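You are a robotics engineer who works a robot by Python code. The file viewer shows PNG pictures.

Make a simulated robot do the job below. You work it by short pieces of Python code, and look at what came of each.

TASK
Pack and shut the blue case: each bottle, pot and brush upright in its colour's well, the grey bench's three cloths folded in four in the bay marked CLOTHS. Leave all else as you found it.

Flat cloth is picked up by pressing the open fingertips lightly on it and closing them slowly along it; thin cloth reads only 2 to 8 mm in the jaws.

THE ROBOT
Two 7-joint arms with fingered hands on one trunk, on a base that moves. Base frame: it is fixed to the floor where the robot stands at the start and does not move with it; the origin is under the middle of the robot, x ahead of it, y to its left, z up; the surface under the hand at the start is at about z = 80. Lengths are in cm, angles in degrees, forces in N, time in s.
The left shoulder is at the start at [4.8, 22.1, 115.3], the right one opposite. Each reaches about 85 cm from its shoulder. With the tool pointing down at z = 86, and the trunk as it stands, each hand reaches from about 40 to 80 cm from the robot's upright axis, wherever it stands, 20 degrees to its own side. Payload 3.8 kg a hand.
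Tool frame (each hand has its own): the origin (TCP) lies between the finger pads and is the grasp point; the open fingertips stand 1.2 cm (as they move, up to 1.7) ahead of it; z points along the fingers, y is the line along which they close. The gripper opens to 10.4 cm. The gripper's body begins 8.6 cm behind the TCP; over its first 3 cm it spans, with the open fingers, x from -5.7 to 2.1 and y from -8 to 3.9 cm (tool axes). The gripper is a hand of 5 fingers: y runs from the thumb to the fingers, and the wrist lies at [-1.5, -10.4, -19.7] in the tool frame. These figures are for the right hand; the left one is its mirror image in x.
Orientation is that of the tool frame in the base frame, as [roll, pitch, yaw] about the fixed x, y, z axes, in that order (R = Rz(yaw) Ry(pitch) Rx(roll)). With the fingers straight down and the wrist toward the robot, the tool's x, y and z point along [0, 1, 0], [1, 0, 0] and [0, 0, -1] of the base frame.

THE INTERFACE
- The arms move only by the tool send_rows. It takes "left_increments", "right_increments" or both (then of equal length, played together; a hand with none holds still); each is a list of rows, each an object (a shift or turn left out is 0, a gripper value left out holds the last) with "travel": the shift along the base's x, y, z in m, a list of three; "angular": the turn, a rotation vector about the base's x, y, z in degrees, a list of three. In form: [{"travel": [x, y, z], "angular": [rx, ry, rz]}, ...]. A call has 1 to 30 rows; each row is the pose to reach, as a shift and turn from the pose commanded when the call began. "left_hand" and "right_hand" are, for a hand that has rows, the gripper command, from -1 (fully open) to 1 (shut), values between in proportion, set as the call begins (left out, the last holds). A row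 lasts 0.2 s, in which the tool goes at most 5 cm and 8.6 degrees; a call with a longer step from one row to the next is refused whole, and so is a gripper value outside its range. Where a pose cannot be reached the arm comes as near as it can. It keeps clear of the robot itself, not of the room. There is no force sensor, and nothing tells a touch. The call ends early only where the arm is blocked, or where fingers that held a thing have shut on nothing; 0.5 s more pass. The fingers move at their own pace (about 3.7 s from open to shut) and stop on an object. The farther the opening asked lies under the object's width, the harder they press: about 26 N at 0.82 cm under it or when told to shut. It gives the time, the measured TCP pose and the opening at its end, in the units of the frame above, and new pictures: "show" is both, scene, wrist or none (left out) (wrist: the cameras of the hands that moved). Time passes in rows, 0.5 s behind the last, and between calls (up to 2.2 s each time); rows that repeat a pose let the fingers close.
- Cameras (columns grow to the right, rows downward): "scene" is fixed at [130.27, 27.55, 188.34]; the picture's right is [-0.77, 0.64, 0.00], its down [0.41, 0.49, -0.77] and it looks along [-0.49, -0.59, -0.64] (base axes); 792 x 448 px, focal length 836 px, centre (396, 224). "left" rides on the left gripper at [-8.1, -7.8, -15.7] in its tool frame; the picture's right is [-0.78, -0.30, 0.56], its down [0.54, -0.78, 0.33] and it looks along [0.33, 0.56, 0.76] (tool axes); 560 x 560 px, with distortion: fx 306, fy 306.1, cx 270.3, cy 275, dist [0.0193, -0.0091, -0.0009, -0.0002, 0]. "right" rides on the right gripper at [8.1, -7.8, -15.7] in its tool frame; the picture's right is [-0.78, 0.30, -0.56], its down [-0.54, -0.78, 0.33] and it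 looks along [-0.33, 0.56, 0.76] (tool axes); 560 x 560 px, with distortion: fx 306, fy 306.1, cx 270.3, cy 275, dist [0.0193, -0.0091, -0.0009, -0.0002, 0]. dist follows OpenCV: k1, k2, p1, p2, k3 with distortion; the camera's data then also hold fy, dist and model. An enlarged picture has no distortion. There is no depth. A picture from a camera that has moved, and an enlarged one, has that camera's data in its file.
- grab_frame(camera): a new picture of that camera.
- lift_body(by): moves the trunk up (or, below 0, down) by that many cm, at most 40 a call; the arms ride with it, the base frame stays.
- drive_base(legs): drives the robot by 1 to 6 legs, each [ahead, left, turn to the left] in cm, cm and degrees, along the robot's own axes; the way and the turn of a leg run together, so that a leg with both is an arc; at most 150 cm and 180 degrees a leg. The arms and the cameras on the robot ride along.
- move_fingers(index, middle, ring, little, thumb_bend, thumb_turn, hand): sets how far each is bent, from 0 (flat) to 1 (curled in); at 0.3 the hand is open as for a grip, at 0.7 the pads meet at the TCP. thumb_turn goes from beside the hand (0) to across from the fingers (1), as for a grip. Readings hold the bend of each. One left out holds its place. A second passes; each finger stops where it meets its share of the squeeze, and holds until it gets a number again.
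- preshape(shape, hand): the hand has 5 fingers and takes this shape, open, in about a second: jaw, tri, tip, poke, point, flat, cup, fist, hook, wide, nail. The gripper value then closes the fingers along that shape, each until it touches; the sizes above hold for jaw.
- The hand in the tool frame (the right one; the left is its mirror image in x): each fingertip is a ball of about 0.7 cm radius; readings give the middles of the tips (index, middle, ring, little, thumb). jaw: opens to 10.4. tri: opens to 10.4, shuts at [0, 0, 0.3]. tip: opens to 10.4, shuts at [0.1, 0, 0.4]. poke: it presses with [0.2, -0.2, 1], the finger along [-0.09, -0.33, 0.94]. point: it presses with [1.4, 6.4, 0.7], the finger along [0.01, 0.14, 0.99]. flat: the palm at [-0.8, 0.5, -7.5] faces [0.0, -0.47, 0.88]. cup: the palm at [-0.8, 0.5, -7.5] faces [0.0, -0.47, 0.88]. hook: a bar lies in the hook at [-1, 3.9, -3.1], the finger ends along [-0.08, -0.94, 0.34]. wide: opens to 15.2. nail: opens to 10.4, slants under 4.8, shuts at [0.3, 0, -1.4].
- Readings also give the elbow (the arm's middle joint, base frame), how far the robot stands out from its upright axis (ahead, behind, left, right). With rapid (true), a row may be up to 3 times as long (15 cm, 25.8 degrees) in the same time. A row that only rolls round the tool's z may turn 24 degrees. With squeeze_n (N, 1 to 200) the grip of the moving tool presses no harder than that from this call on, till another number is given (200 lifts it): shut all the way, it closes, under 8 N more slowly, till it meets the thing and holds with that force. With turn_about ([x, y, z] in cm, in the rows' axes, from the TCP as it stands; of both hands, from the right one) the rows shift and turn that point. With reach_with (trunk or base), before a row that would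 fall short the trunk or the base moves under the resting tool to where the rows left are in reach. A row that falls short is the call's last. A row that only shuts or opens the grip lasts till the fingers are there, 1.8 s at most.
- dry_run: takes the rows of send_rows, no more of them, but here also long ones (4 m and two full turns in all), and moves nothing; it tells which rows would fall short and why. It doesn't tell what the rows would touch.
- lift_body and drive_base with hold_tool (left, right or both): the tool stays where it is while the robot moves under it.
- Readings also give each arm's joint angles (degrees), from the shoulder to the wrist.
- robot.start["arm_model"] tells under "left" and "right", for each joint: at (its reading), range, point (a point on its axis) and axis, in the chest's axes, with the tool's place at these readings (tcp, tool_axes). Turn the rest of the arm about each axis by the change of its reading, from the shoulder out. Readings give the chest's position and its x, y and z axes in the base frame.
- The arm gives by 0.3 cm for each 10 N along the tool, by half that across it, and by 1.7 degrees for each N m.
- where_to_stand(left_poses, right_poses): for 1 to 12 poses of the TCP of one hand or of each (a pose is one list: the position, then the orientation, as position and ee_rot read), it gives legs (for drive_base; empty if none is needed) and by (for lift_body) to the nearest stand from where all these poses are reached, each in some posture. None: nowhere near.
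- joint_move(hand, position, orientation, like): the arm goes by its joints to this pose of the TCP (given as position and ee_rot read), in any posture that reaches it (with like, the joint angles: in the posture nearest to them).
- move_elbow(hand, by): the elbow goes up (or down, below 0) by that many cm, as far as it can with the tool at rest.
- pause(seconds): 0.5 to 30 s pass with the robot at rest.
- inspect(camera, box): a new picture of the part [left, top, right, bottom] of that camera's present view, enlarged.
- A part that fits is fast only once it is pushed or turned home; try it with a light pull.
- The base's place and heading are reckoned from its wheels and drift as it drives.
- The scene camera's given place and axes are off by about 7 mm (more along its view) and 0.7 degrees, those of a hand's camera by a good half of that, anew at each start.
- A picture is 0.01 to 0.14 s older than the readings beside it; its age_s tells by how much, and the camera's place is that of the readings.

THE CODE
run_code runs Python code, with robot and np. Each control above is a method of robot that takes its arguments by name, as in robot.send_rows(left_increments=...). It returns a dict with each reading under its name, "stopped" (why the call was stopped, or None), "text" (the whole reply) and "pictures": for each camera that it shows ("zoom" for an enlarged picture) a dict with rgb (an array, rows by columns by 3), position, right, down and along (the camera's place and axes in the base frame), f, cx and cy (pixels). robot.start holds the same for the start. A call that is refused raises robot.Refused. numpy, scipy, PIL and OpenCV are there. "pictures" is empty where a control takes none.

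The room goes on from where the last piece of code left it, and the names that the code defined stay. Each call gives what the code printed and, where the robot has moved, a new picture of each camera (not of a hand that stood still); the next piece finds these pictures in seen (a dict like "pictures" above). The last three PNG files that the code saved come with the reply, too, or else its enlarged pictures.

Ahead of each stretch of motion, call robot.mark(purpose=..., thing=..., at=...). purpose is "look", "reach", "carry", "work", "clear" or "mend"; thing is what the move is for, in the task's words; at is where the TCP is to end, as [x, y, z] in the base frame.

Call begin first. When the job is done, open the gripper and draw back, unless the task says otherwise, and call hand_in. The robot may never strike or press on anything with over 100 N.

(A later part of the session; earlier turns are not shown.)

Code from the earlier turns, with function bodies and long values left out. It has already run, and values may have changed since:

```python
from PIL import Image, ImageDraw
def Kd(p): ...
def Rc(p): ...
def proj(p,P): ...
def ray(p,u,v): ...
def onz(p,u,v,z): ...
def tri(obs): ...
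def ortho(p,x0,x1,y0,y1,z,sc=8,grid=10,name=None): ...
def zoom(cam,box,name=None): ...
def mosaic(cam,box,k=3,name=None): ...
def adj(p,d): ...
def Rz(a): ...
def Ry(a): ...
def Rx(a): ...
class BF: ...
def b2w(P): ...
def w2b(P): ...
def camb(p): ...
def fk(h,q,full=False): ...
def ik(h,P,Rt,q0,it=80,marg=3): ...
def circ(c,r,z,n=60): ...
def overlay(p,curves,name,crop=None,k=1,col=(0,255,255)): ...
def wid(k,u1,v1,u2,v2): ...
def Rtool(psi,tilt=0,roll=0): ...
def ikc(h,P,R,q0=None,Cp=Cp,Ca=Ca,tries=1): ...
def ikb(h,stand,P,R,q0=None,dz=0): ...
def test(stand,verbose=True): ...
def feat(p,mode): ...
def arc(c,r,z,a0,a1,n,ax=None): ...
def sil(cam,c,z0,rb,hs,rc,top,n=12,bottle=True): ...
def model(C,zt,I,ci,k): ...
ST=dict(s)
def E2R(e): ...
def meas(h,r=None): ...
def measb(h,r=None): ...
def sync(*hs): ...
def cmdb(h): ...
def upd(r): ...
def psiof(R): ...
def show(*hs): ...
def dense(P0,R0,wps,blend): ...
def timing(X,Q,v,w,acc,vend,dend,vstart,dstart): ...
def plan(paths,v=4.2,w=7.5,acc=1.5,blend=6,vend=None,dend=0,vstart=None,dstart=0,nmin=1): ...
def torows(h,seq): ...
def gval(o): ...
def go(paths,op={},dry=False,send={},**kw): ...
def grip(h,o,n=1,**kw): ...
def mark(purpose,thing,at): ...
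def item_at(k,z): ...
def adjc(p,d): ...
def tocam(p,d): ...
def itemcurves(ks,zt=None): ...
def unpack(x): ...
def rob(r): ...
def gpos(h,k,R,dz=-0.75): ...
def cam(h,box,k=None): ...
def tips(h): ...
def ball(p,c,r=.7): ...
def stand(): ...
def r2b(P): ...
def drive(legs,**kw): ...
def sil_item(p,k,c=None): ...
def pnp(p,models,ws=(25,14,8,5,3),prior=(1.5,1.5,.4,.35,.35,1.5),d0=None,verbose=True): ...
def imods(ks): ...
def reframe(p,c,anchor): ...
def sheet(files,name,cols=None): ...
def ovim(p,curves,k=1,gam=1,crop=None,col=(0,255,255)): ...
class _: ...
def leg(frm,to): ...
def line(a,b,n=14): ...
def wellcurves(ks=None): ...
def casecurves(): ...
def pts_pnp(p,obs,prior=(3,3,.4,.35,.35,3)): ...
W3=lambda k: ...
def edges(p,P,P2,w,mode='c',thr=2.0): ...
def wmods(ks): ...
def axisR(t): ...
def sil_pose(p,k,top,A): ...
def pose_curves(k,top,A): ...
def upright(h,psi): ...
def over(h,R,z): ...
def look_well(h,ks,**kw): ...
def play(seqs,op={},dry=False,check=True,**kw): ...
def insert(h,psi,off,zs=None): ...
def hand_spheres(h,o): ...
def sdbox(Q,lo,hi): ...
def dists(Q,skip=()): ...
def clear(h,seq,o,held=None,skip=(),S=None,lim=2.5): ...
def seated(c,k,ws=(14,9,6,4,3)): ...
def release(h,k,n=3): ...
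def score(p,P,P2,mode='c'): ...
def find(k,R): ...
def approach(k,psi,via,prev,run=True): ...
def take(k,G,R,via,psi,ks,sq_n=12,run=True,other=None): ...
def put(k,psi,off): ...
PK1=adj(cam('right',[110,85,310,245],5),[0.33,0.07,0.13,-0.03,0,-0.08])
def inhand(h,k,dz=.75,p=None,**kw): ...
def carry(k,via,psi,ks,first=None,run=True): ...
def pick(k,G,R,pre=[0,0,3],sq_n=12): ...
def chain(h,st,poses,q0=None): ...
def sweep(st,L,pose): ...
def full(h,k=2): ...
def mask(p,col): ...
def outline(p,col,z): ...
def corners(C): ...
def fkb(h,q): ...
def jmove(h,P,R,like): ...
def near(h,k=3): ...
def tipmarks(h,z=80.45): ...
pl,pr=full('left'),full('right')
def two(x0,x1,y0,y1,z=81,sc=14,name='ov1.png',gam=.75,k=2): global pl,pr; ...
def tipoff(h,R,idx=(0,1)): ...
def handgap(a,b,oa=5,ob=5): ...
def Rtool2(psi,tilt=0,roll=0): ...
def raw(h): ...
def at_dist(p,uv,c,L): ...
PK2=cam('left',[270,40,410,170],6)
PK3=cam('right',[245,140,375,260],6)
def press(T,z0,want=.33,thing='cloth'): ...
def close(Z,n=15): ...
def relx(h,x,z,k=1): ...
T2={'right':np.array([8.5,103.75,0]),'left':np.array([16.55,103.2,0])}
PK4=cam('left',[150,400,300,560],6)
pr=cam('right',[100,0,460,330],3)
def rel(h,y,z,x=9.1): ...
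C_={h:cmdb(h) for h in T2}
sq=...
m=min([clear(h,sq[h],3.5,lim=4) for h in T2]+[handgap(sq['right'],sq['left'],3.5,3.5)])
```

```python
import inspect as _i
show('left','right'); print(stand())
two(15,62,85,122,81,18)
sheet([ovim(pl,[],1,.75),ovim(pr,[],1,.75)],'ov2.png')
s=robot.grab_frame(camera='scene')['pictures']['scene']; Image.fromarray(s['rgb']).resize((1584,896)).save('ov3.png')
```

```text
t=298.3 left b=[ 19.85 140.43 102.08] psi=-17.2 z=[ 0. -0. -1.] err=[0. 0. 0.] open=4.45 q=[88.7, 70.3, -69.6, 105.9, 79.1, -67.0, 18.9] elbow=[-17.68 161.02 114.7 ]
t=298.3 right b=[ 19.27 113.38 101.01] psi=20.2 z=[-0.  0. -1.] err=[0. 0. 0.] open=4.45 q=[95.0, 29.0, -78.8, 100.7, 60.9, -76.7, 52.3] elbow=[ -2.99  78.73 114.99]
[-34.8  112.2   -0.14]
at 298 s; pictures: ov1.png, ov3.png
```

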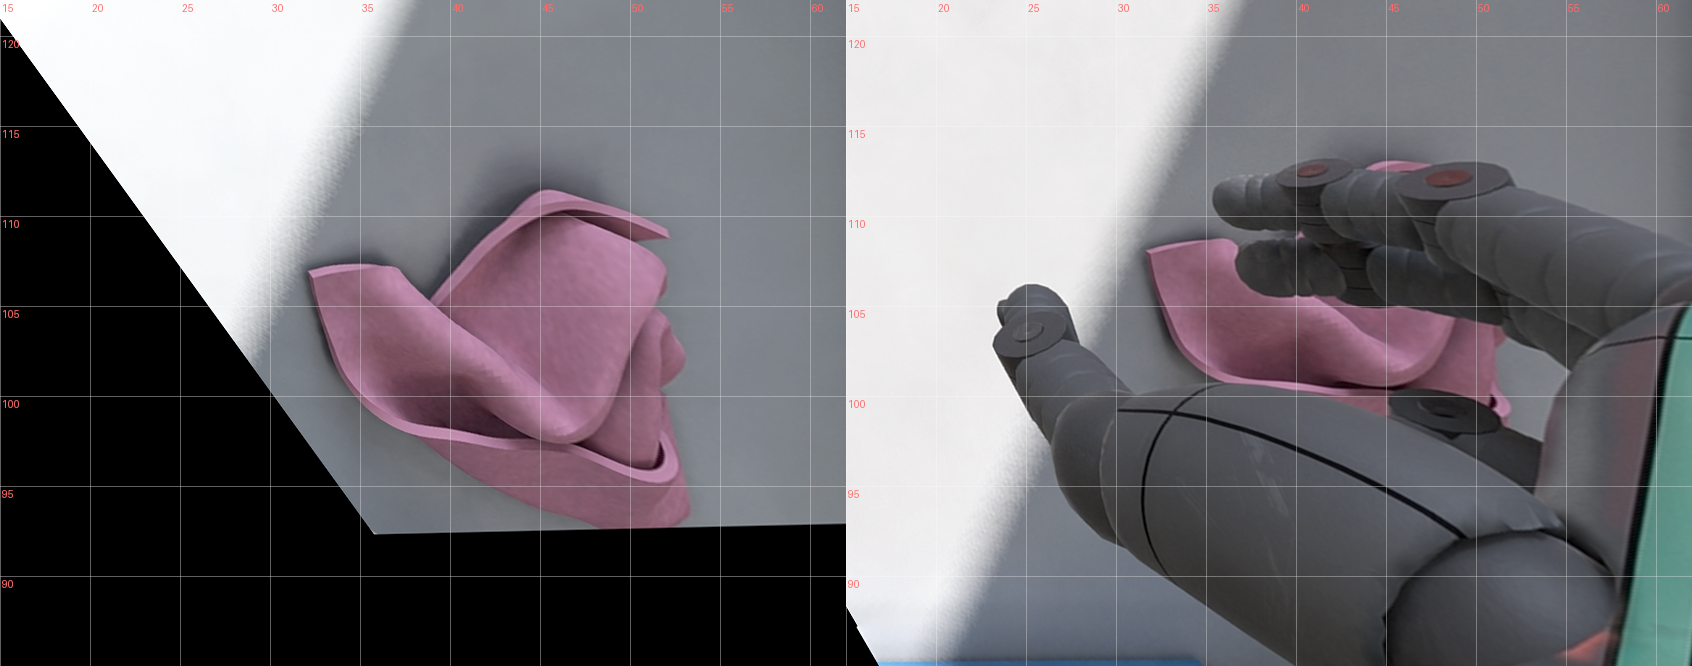

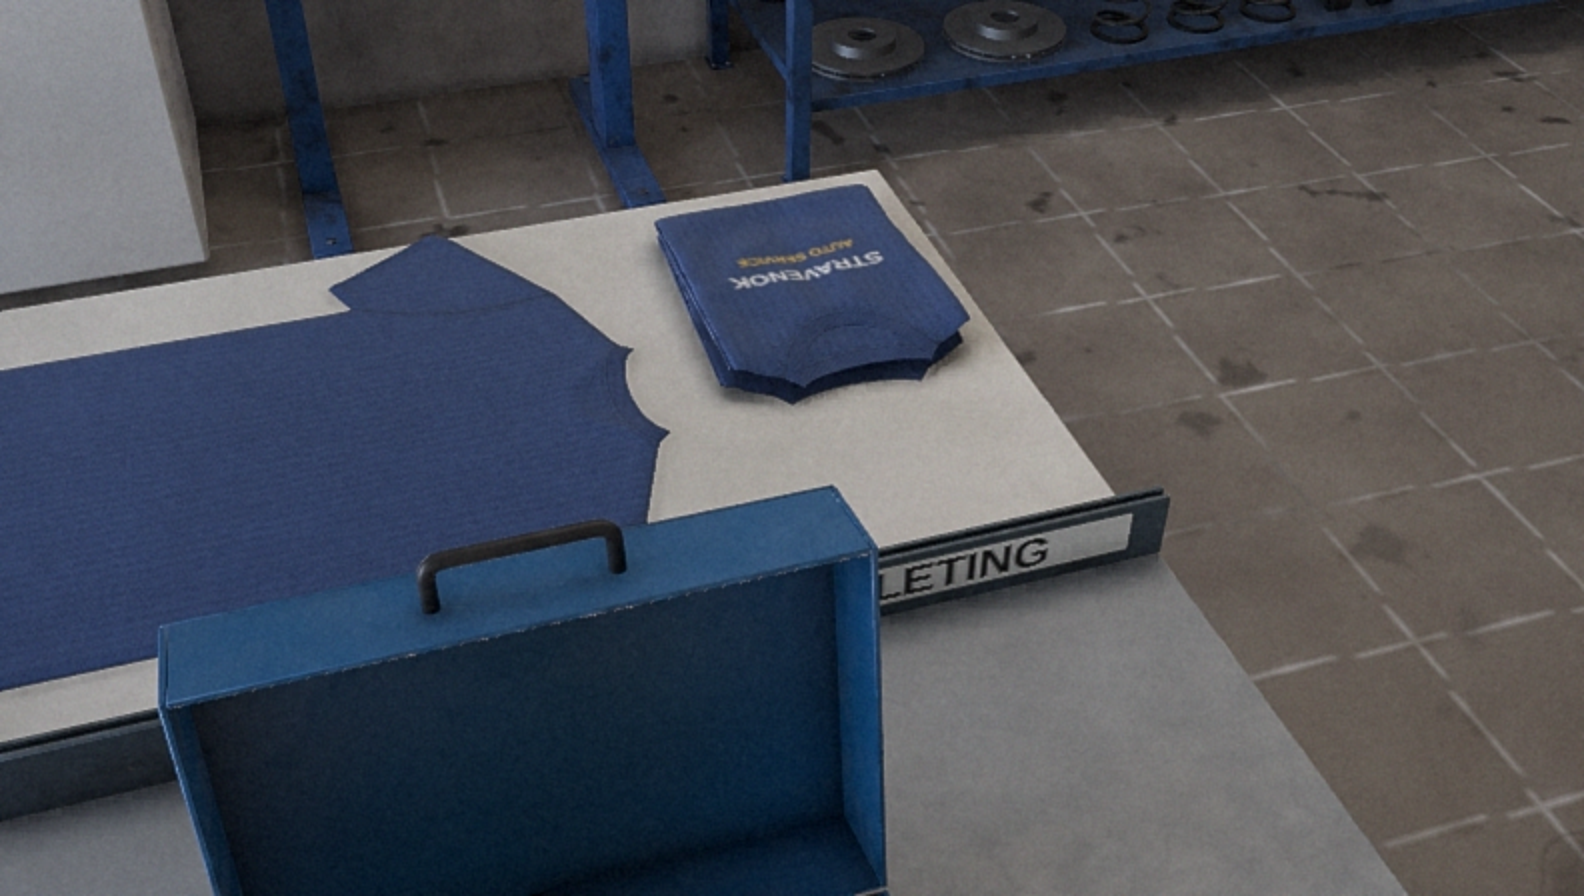

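```python
def boxof(p,pts,k=2,m=10):
    uv=proj(p,np.array(pts))/k; return uv.min(0)-m,uv.max(0)+m
pts=[(30,92,80),(56,92,80),(56,114,80),(30,114,80),(50,112,86)]
for p in (pl,pr): print(boxof(p,pts))
a,b=boxof(pl,pts); 
zl=cam('left',[int(max(0,a[0])),int(max(0,a[1])),int(min(560,b[0])),int(min(560,b[1]))],6)
a,b=boxof(pr,pts); 
zr=cam('right',[int(max(0,a[0])),int(max(0,a[1])),int(min(560,b[0])),int(min(560,b[1]))],6)
ovim(zl,[],1,.7).save('ov1.png');ovim(zr,[],1,.7).save('ov2.png')
print(zl['position'],zr['position'],zl['rgb'].shape,zr['rgb'].shape)
```

```text
(array([325.08,  -5.84]), array([623.56, 171.64]))
(array([217.91, 213.92]), array([391.7 , 431.87]))
[ 10.09 135.12 118.06] [  9.01 118.83 116.63] (1026, 1410, 3) (1308, 1044, 3)
at 298 s; pictures: ov1.png, ov2.png
```

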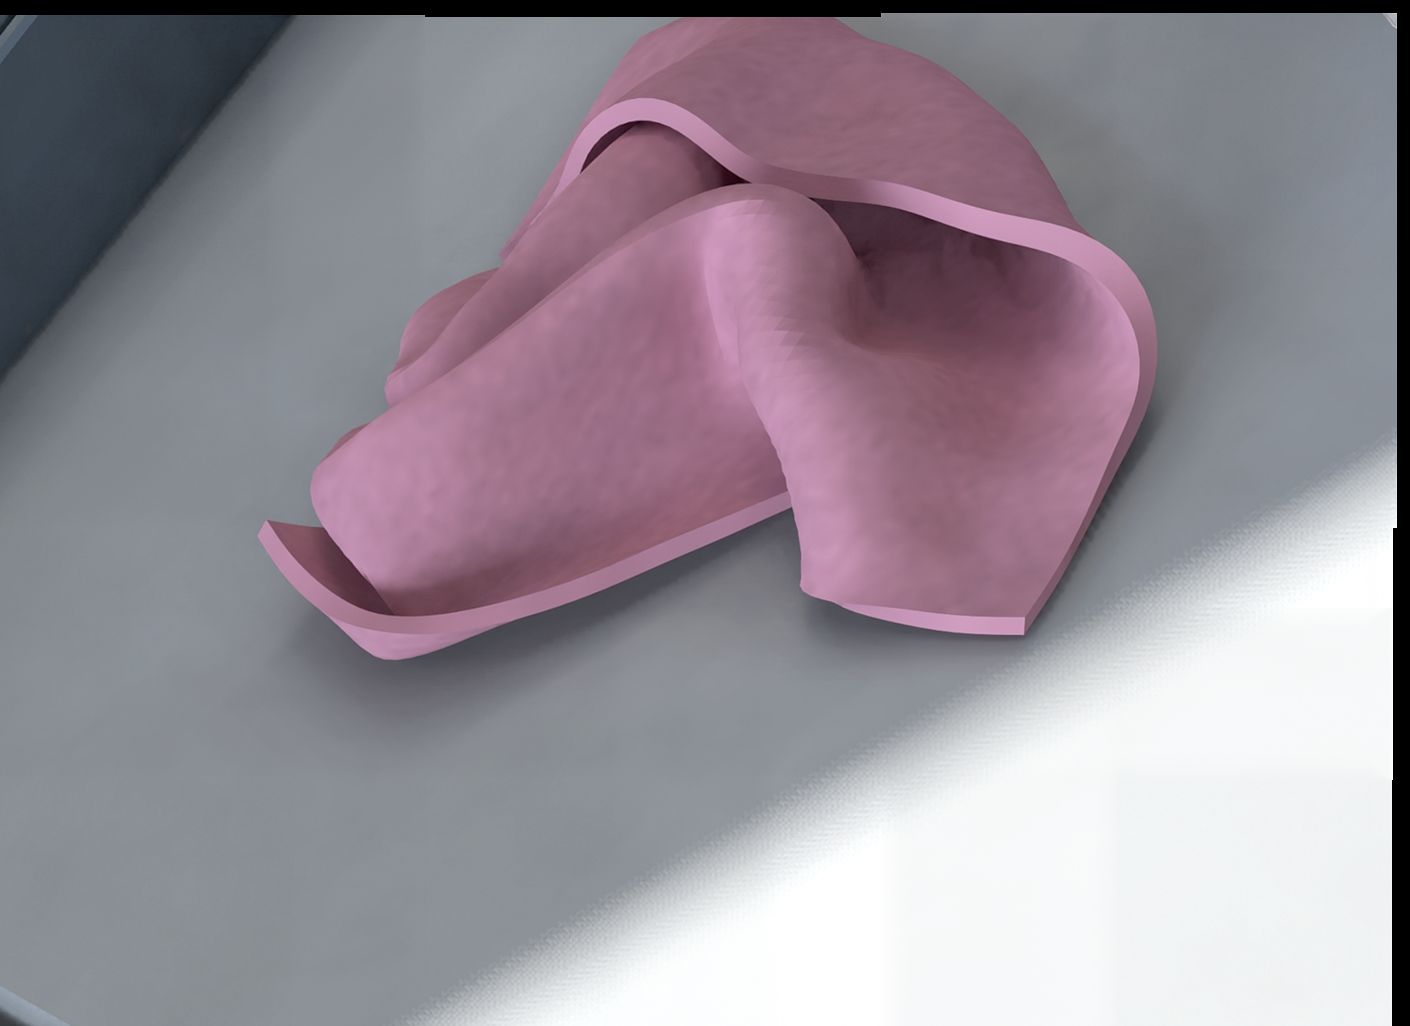

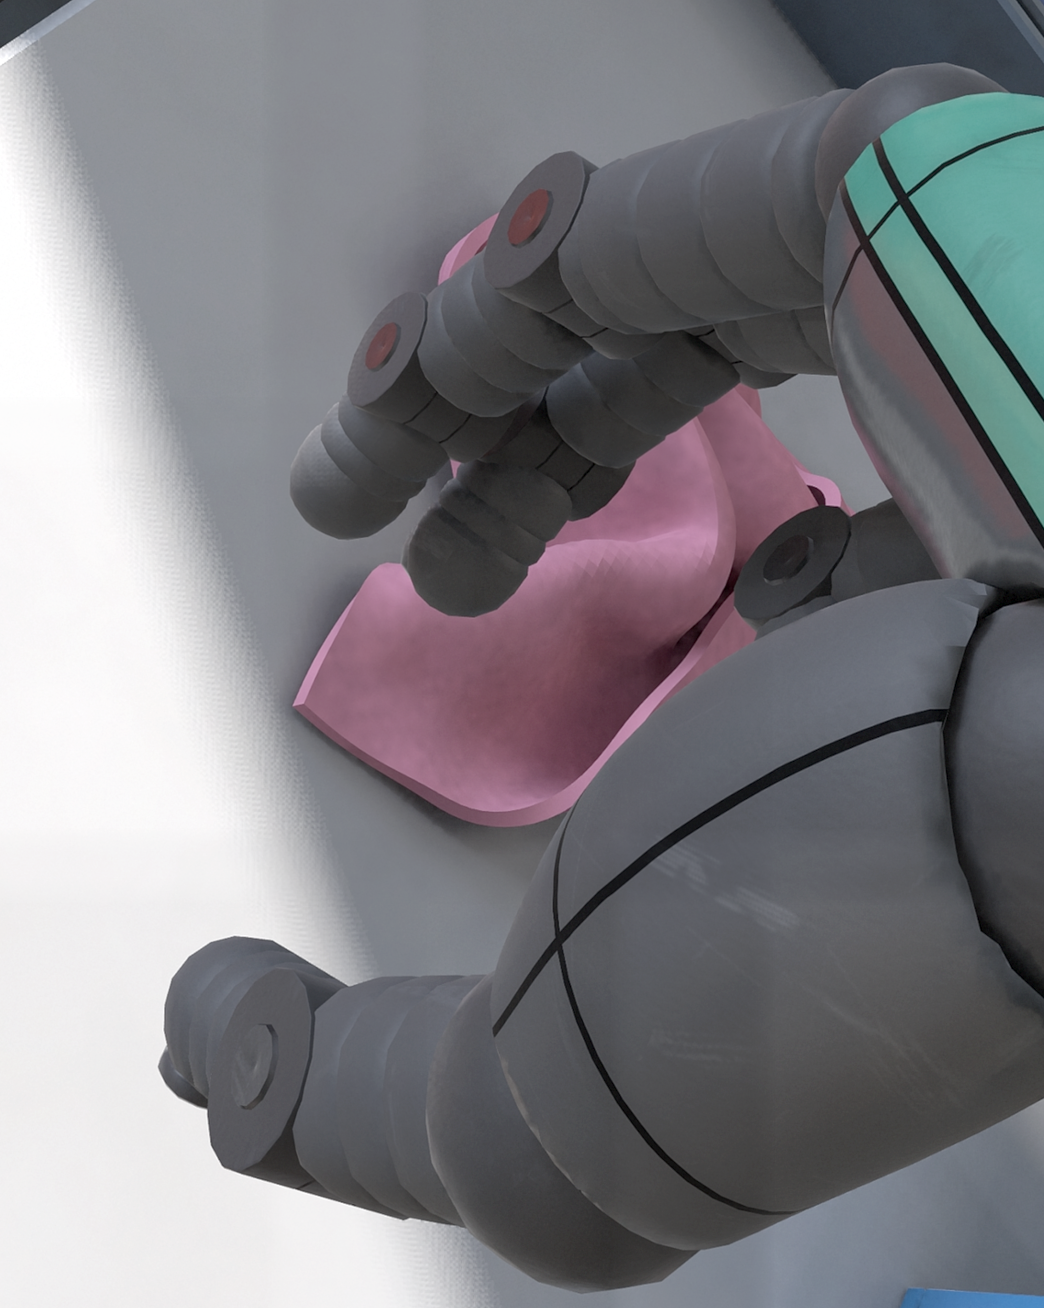

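```python
st=stand()
for psi in (-20,-30,-40):
    print(psi,chain('right',st,[((27,110,92),Rtool2(0,3,0)),((33.6,107,85),Rtool2(psi,4,0)),((33.6,107,81.3),Rtool2(psi,4,0)),((24,103,85),Rtool2(10,4,0)),((12,97,84),Rtool2(40,4,0))]))
print(ST['right_fingertips'])
print(onz(zr,295,706,80.6),onz(zl,1025,625,80.6), tri([(zr,297,706),(zl,1025,619)]))
print(onz(zr,380,565,81.5),onz(zl,802,587,81.5))
Image.new('RGB',(8,8)).save('ov1.png')
```

```text
-20 0.0/j6:42 0.0/j2:34 0.0/j2:33 0.0/j4:46 0.0/j4:24
-30 0.0/j6:42 0.0/j2:30 0.0/j2:28 0.0/j4:46 0.0/j4:24
-40 0.0/j6:42 0.0/j2:24 0.0/j2:21 0.0/j4:46 0.0/j4:24
[[0.89, 2.85, 0.37], [-0.93, 2.91, 0.39], [-2.53, -0.68, -5.68], [-3.58, -0.79, -6.15], [-0.03, -3.0, 0.35]]
[ 31.92 107.88  80.6 ] [ 32.43 106.46  80.6 ] (array([ 30.52, 108.63,  83.4 ]), [0.29, 0.29])
[ 35.84 108.81  81.5 ] [ 36.67 107.47  81.5 ]
at 298 s; pictures: ov1.png
```

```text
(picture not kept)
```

```python
RA=Rtool2(-30,4,0)
mark('reach','pink cloth',[33.5,107,81.4])
go({'right':[((29,109,92),Rtool2(-15,3,0)),((33.3,107.1,85.3),RA)]},{'right':3.9},blend=5,vend=1.5,dend=3)
show('right');pn=near('right',4)
tp=tips('right')[[0,1,4]];print(tp)
ovim(pn,[[np.r_[t[:2],80.6]] for t in tp]+[[t] for t in tp],1,.7).save('ov1.png')
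two(22,58,90,118,80.6,20,name='ov2.png')
```

```text
t=300.9 right b=[ 33.35 107.18  85.3 ] psi=-30.0 z=[ 0.06 -0.04 -1.  ] err=[ 0.06 -0.07  0.  ] open=3.91 q=[84.4, 7.5, -88.3, 55.5, 37.8, -77.0, 86.2] elbow=[ -1.3   89.42 108.98]
[[ 36.15 106.59  85.13]
 [ 35.26 105.02  85.19]
 [ 30.98 108.52  84.74]]
at 301 s; pictures: scene, right, ov1.png, ov2.png
```

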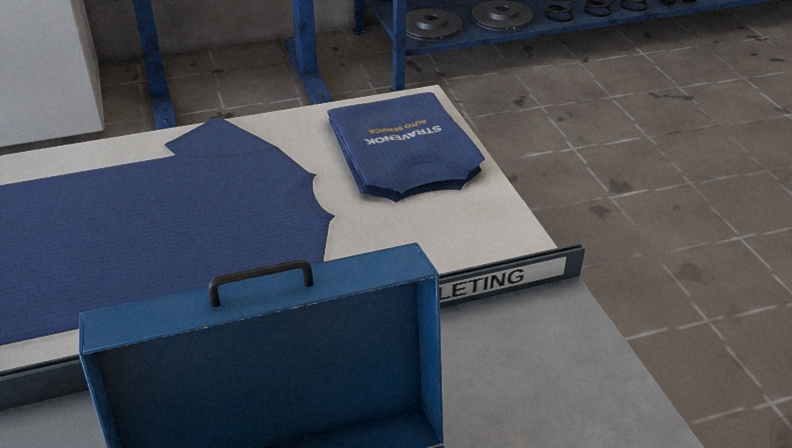

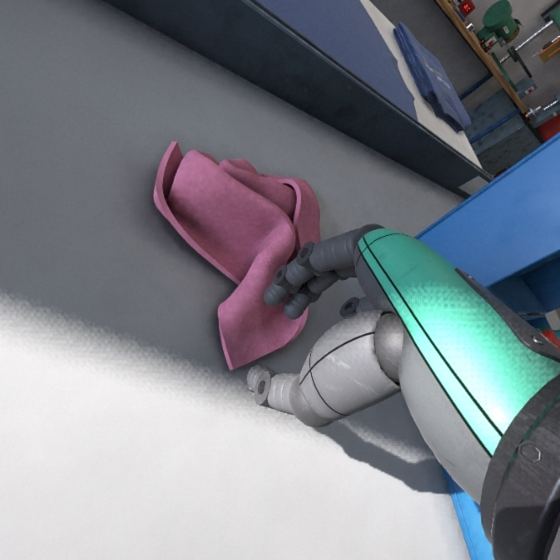

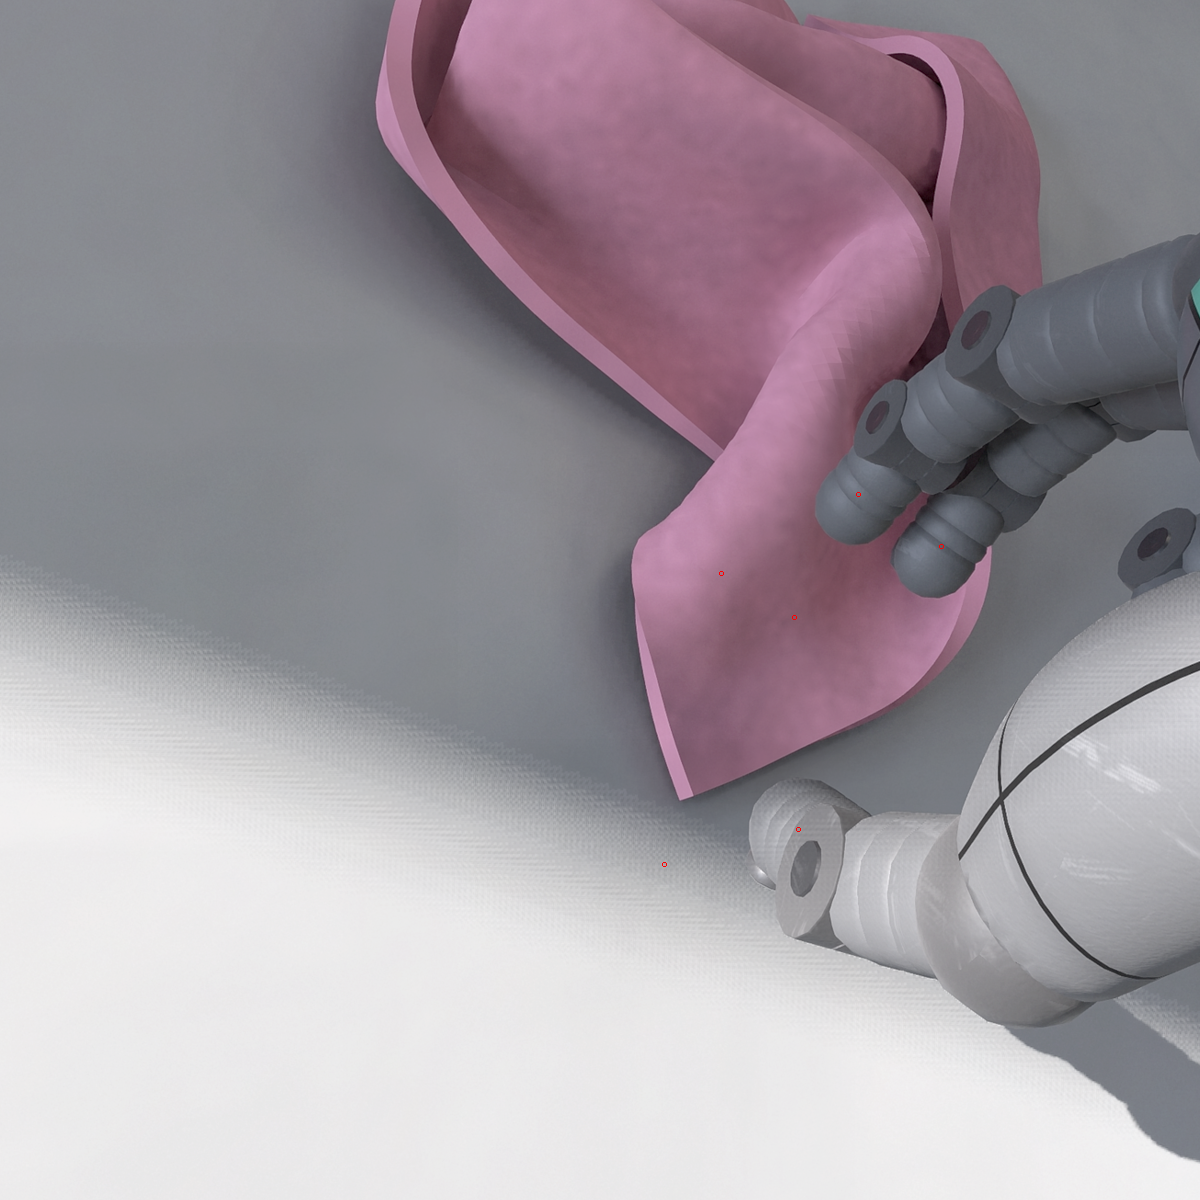

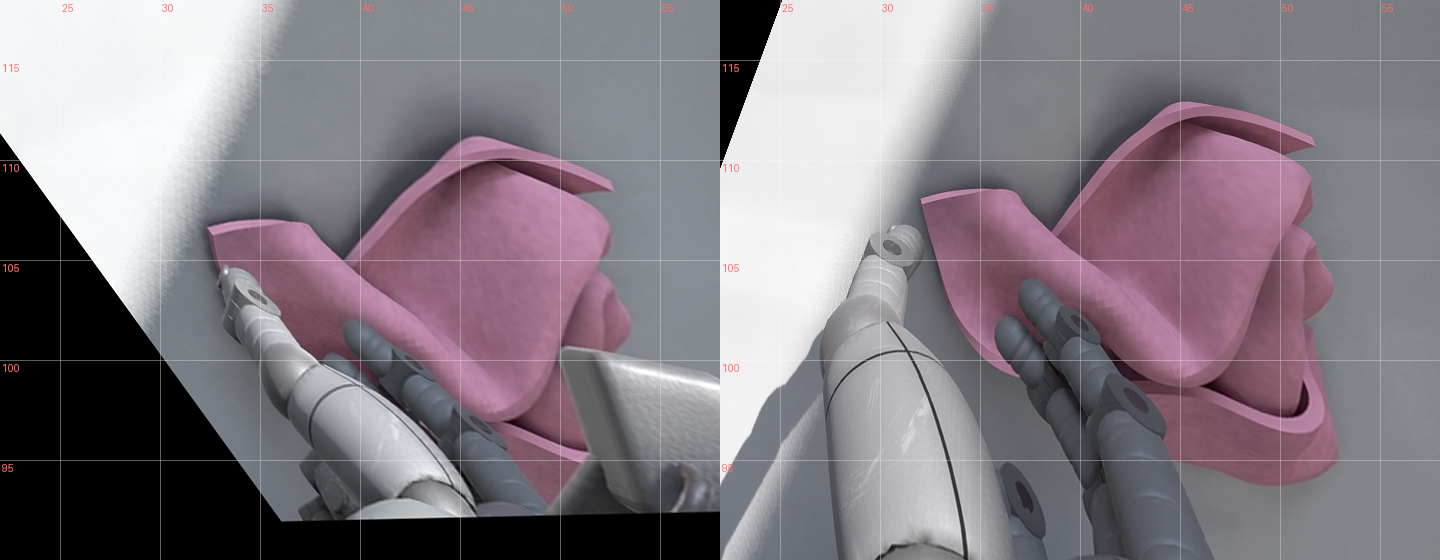

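```python
Z=press({'right':np.array([33.45,106.85,0])},{'right':81.1},thing='pink cloth')
close(Z,18)
pn=near('right',3);ovim(pn,[],1,.7).save('ov1.png')
two(22,58,90,118,80.6,20,name='ov2.png')
```

```text
deflection {'right': 0.49} {'right': 81.59}
t=303.8 right b=[ 33.49 106.97  81.62] psi=-29.9 z=[ 0.06 -0.04 -1.  ] err=[ 0.1  -0.08  0.3 ] open=1.56 q=[81.0, 5.8, -88.8, 51.0, 35.3, -72.9, 86.9] elbow=[ -1.72  90.34 107.2 ]
[[[0.96, 1.39, 0.43], [-0.96, 1.32, 0.39], [-2.46, -0.68, -5.51], [-3.65, -0.79, -6.14], [0.05, -1.78, 0.35]]]
at 305 s; pictures: scene, right, ov1.png, ov2.png
```

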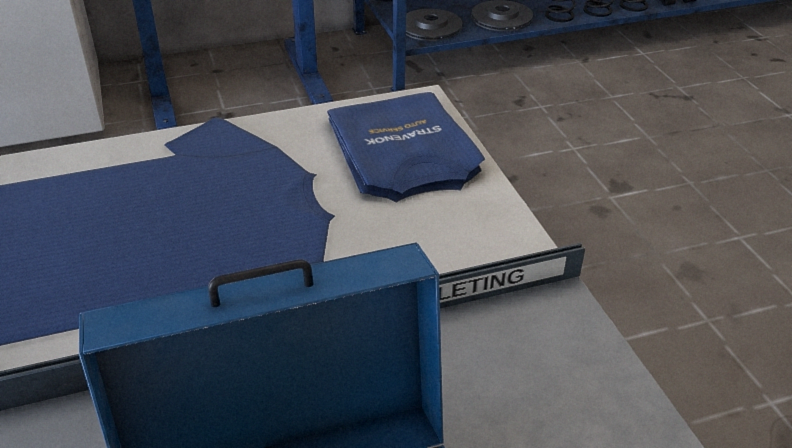

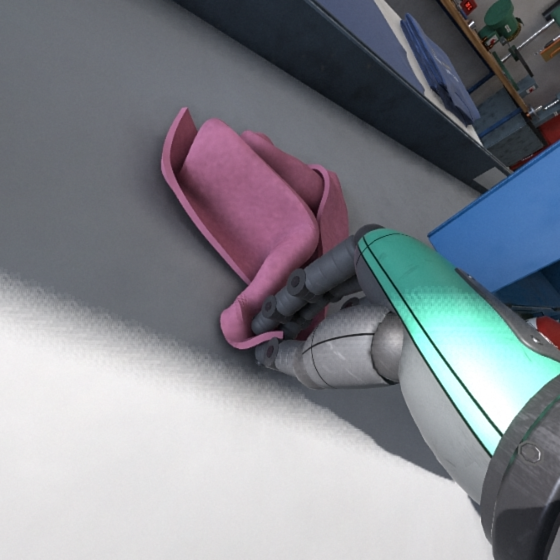

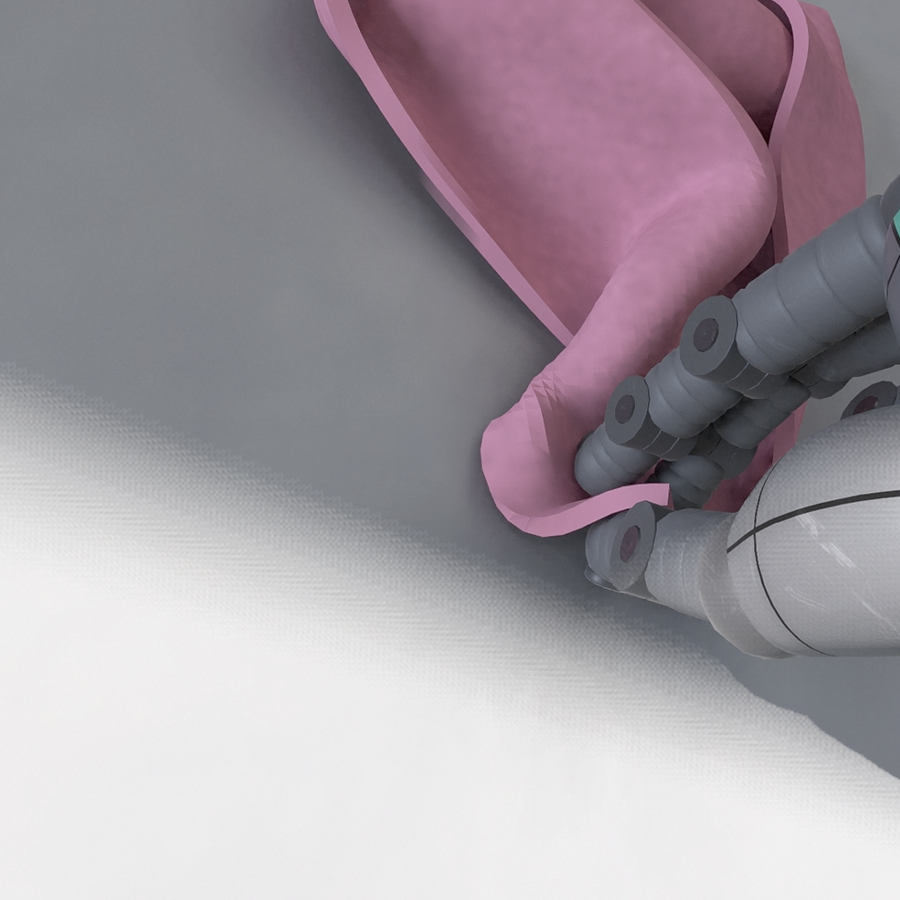

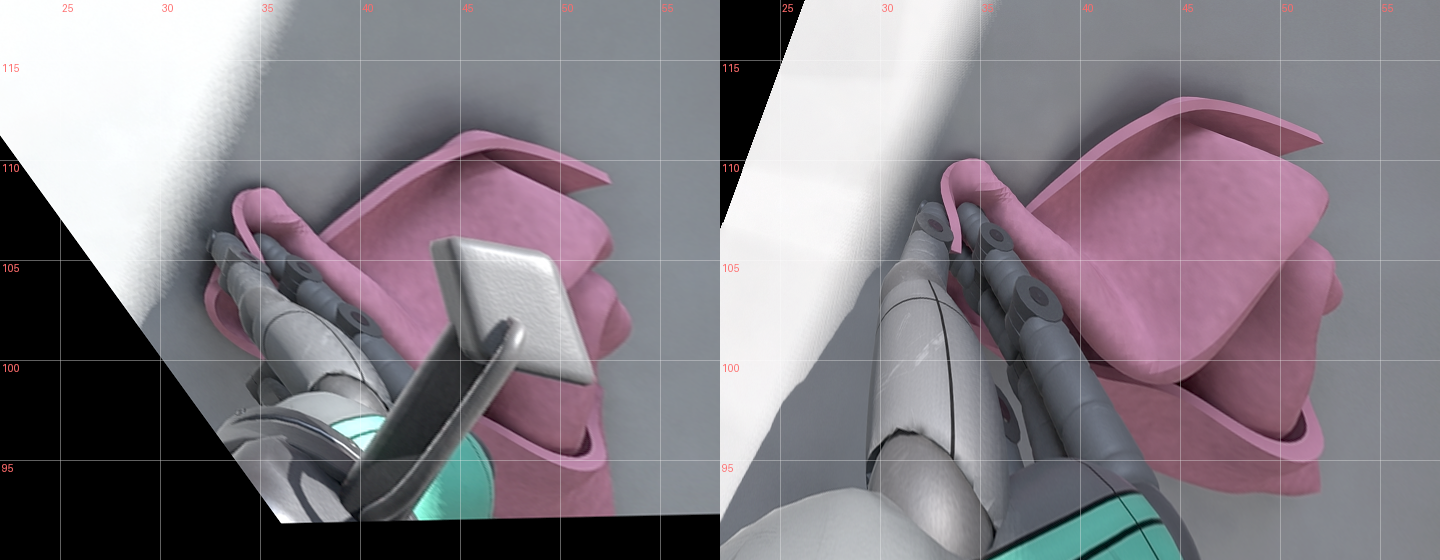

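```python
mark('work','pink cloth',[12,97,84])
P,R=cmdb('right')
play({'right':[(P+[0,0,.35],R),(P+[0,0,.7],R),(P+[-.1,0,1.1],R)]})
show('right');print(ST['right_fingertips'])
if ST['right_opening']<.8:
    sq=plan({'right':[((30,105.7,85),Rtool2(-18,4,0)),((22,101.5,85.5),Rtool2(12,4,0)),((12,96.5,84),Rtool2(40,4,0))],
             'left':[((19,128,99),Rtool2(-55,0,0))]},v=2.6,blend=5,vstart=1,dstart=2)
    handgap(sq['right'],sq['left'],0,4.5);clear('right',sq['right'],0)
    play(sq);show('left','right')
two(5,55,85,124,80.6,17,name='ov2.png')
```

```text
t=305.7 right b=[ 33.34 106.94  82.38] psi=-29.9 z=[ 0.06 -0.04 -1.  ] err=[ 0.09 -0.02 -0.04] open=0.0 q=[81.5, 6.5, -88.3, 52.7, 35.5, -74.2, 86.7] elbow=[ -1.69  89.92 107.5 ]
[[0.7, 0.25, 0.43], [-0.72, 0.48, 0.41], [-2.44, -0.7, -6.39], [-3.69, -0.67, -6.87], [-0.08, -0.78, 0.35]]
hand gap 16.0 (np.int64(24), np.int64(3))
clearance {}
t=308.8 left b=[ 19.03 128.12  98.94] psi=-54.9 z=[ 0.  0. -1.] err=[ 0.1  -0.06 -0.06] open=4.45 q=[84.6, 55.5, -68.6, 100.1, 92.6, -65.7, -13.3] elbow=[-11.48 157.06 112.3 ]
t=308.8 right b=[12.07 96.62 84.04] psi=40.0 z=[ 0.06  0.04 -1.  ] err=[ 0.09 -0.1   0.04] open=0.0 q=[86.1, 68.7, -99.7, 120.3, 59.5, -35.6, 24.0] elbow=[-16.9   64.16 112.4 ]
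at 309 s; pictures: scene, right, left, ov2.png
```

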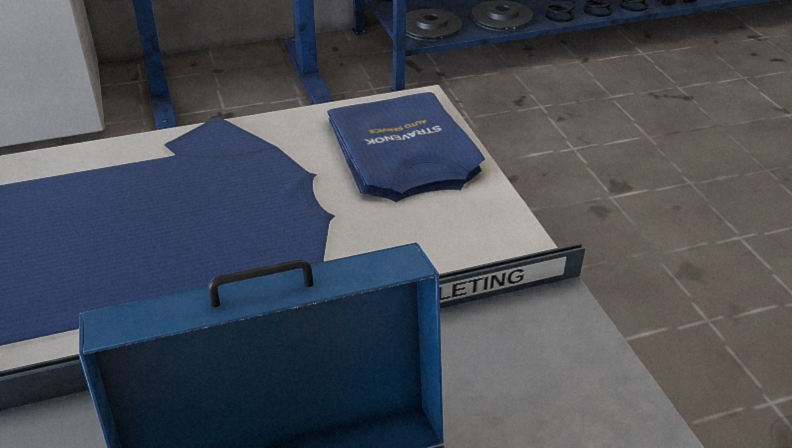

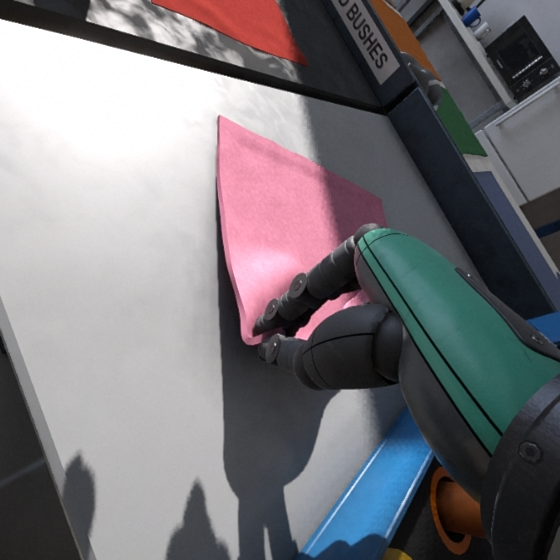

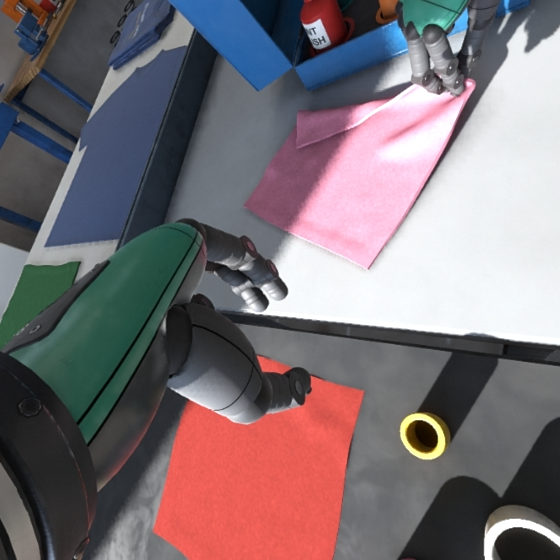

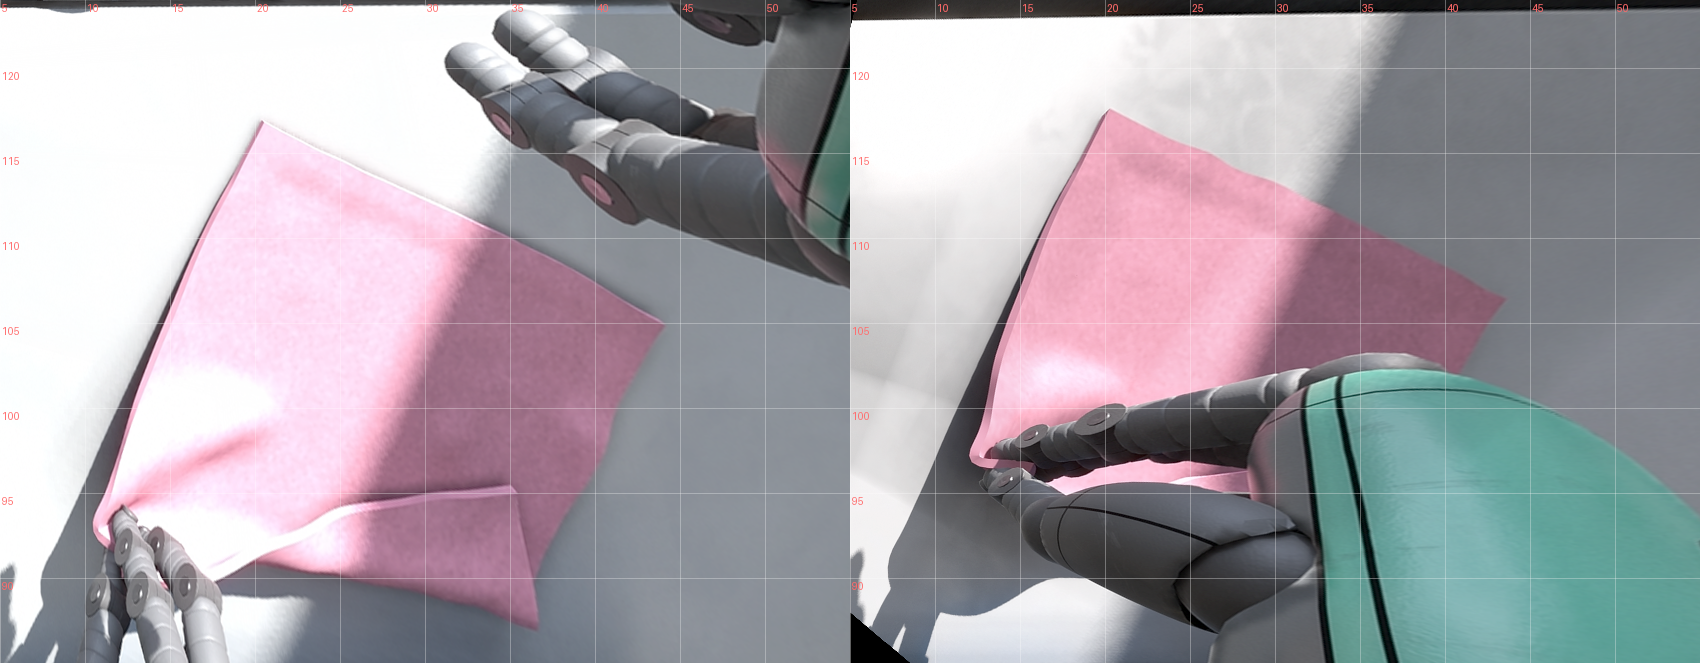

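```python
zc=cam('left',[330,225,410,305],6);ovim(zc,[],1,1.3).save('ov1.png')
st=stand()
RC=Rtool2(-68,3,0)
print(chain('left',st,[((20,121,92),Rtool2(-65,2,0)),((21.2,114.8,85),RC),((21.2,114.8,81.4),RC)]))
sq=plan({'left':[((20.3,119,90),Rtool2(-66,2.5,0)),((21.2,114.7,85),RC)]},blend=5,vend=1.5,dend=3)
if handgap([cmdb('right')]*len(sq['left']),sq['left'],0,4)>3:
    mark('reach','pink cloth',[21.2,114.7,81.5])
    play(sq,{'left':3.7});show('left')
    pn=near('left',4);tp=tips('left')[[0,1,4]];print(tp)
    ovim(pn,[[np.r_[t[:2],80.55]] for t in tp]+[[t] for t in tp],1,1.2).save('ov1.png')
two(5,55,85,124,80.55,17,name='ov2.png',gam=1.1)
```

```text
0.0/j4:50 0.0/j2:57 0.0/j2:56
hand gap 11.4 (np.int64(7), np.int64(7))
t=310.8 left b=[ 21.23 114.77  84.95] psi=-67.9 z=[ 0.02 -0.05 -1.  ] err=[ 0.05 -0.05 -0.05] open=3.76 q=[74.9, 33.4, -76.8, 82.9, 88.1, -51.3, -26.5] elbow=[ -5.84 148.16 106.2 ]
[[ 21.37 112.22  84.73]
 [ 23.02 112.8   84.71]
 [ 20.18 117.15  84.51]]
at 311 s; pictures: scene, left, ov1.png, ov2.png
```

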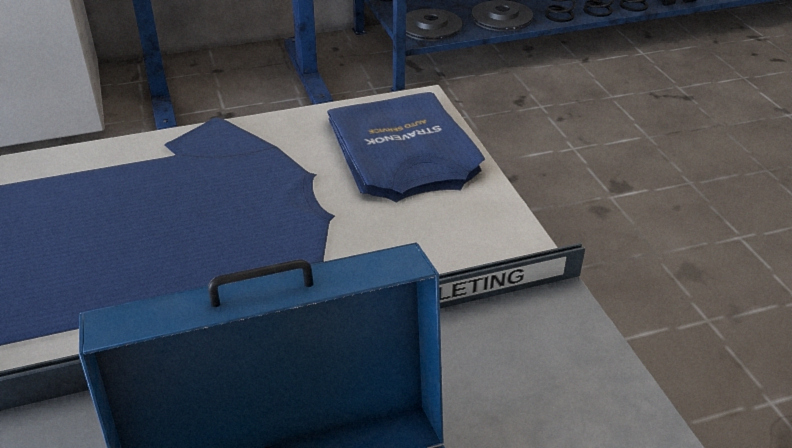

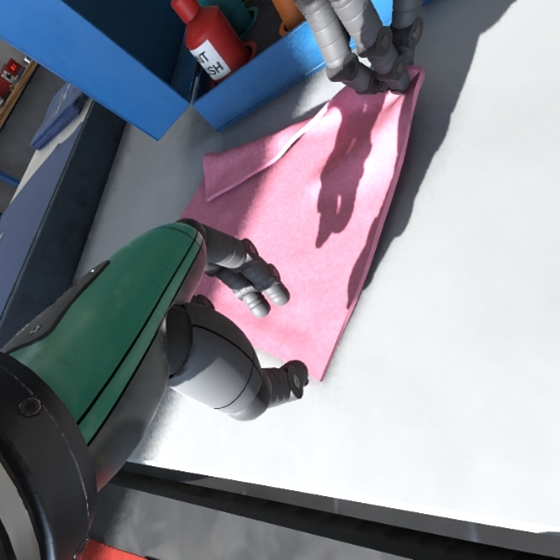

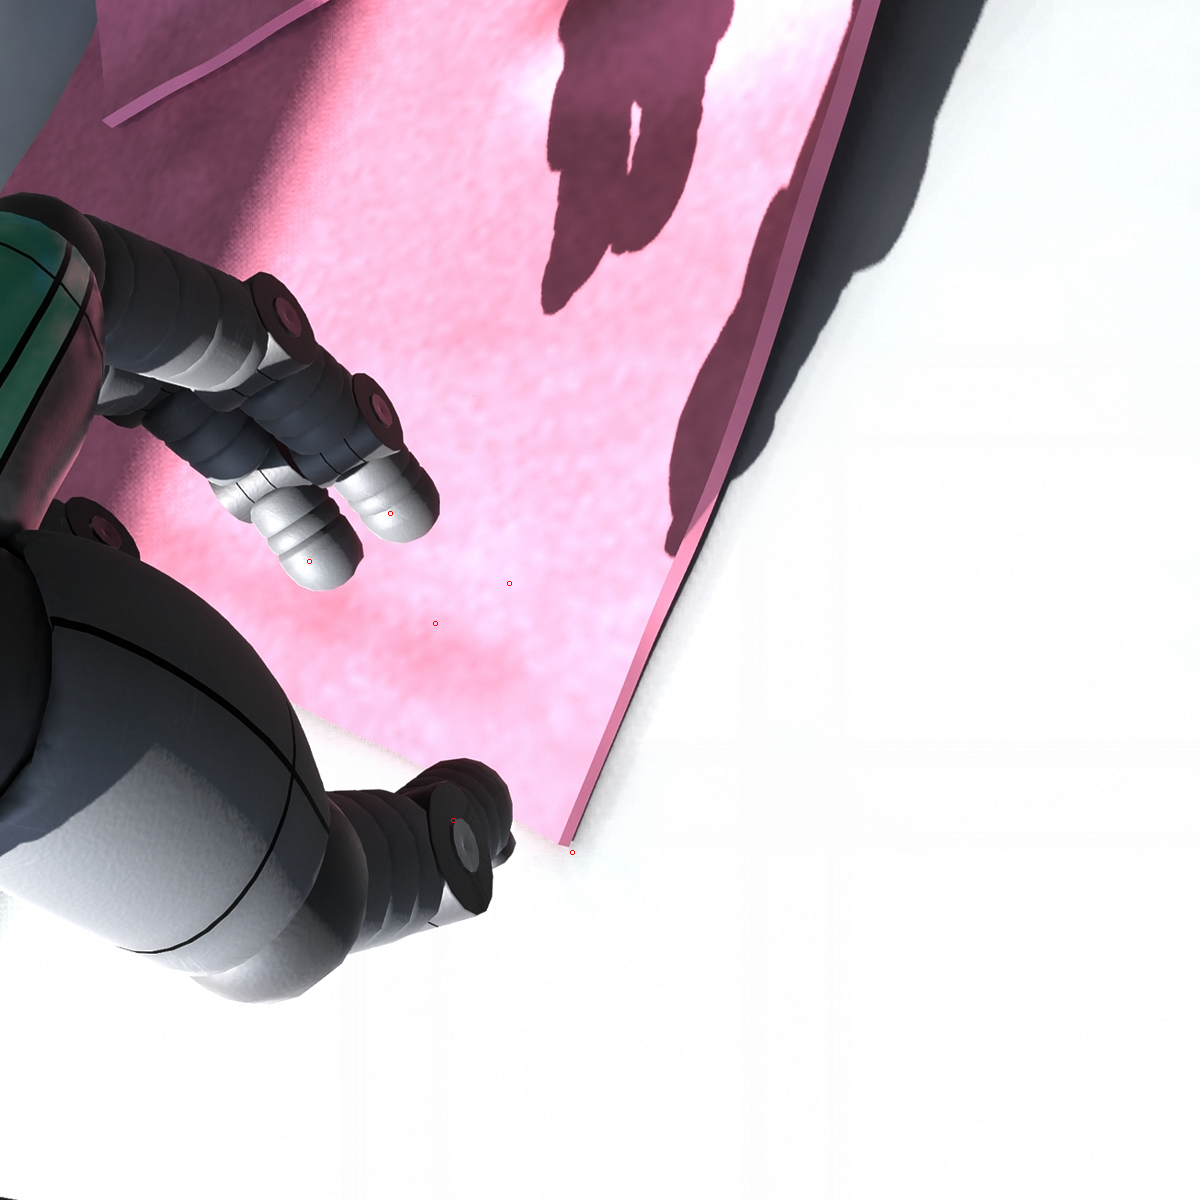

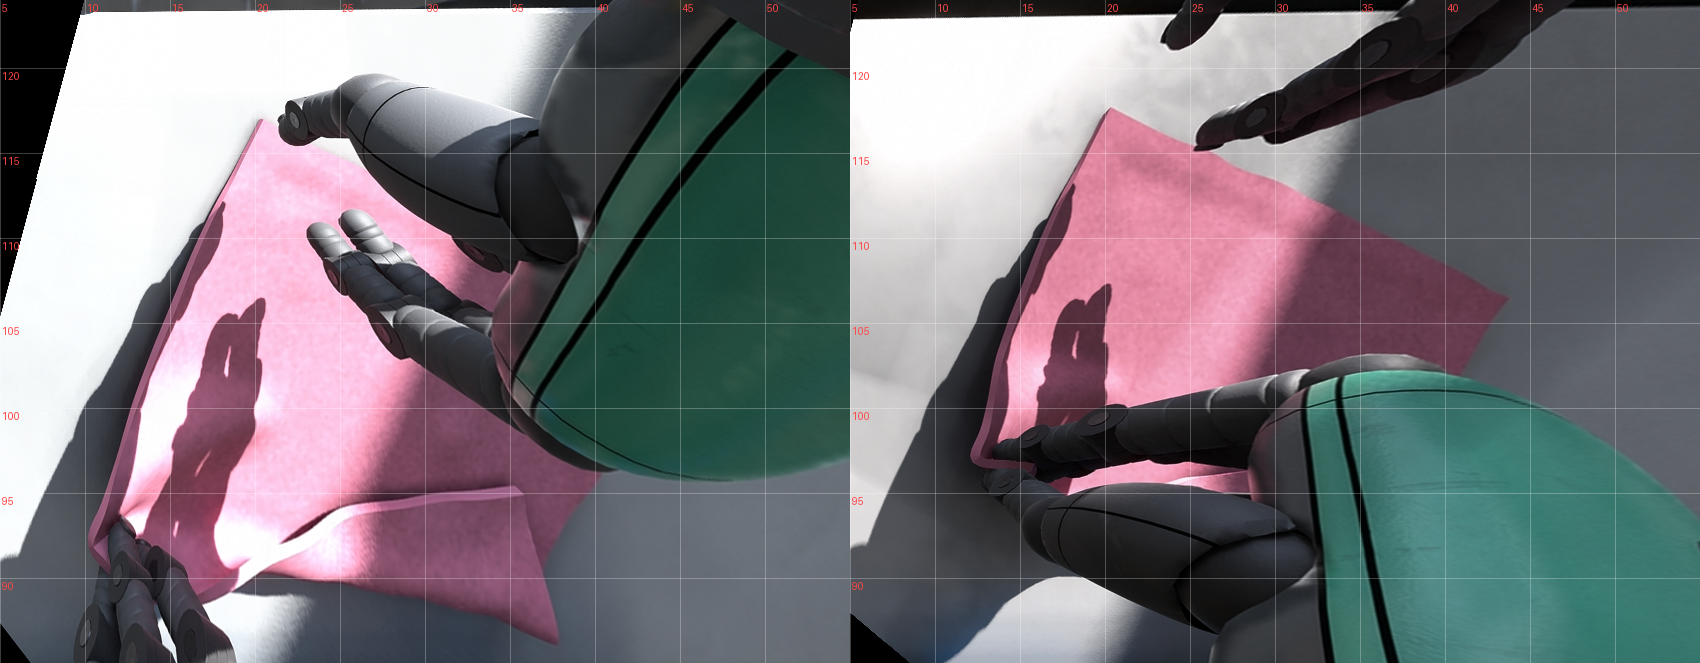

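```python
Z=press({'left':np.array([21.15,114.8,0])},{'left':81.45},thing='pink cloth')
close(Z,18)
pn=near('left',3);ovim(pn,[],1,1.0).save('ov1.png')
```

```text
deflection {'left': 0.34} {'left': 81.74}
t=315.3 left b=[ 21.18 114.77  81.84] psi=-68.1 z=[ 0.03 -0.05 -1.  ] err=[-0.04 -0.01  0.32] open=0.0 q=[71.7, 32.5, -77.0, 80.8, 87.1, -48.3, -29.1] elbow=[ -6.26 147.8  104.81]
[[[-0.9, -0.41, 0.19], [0.84, 0.22, 0.45], [2.51, -0.68, -6.32], [3.58, -0.72, -6.93], [0.13, -0.43, 0.3]]]
at 315 s; pictures: scene, left, ov1.png
```

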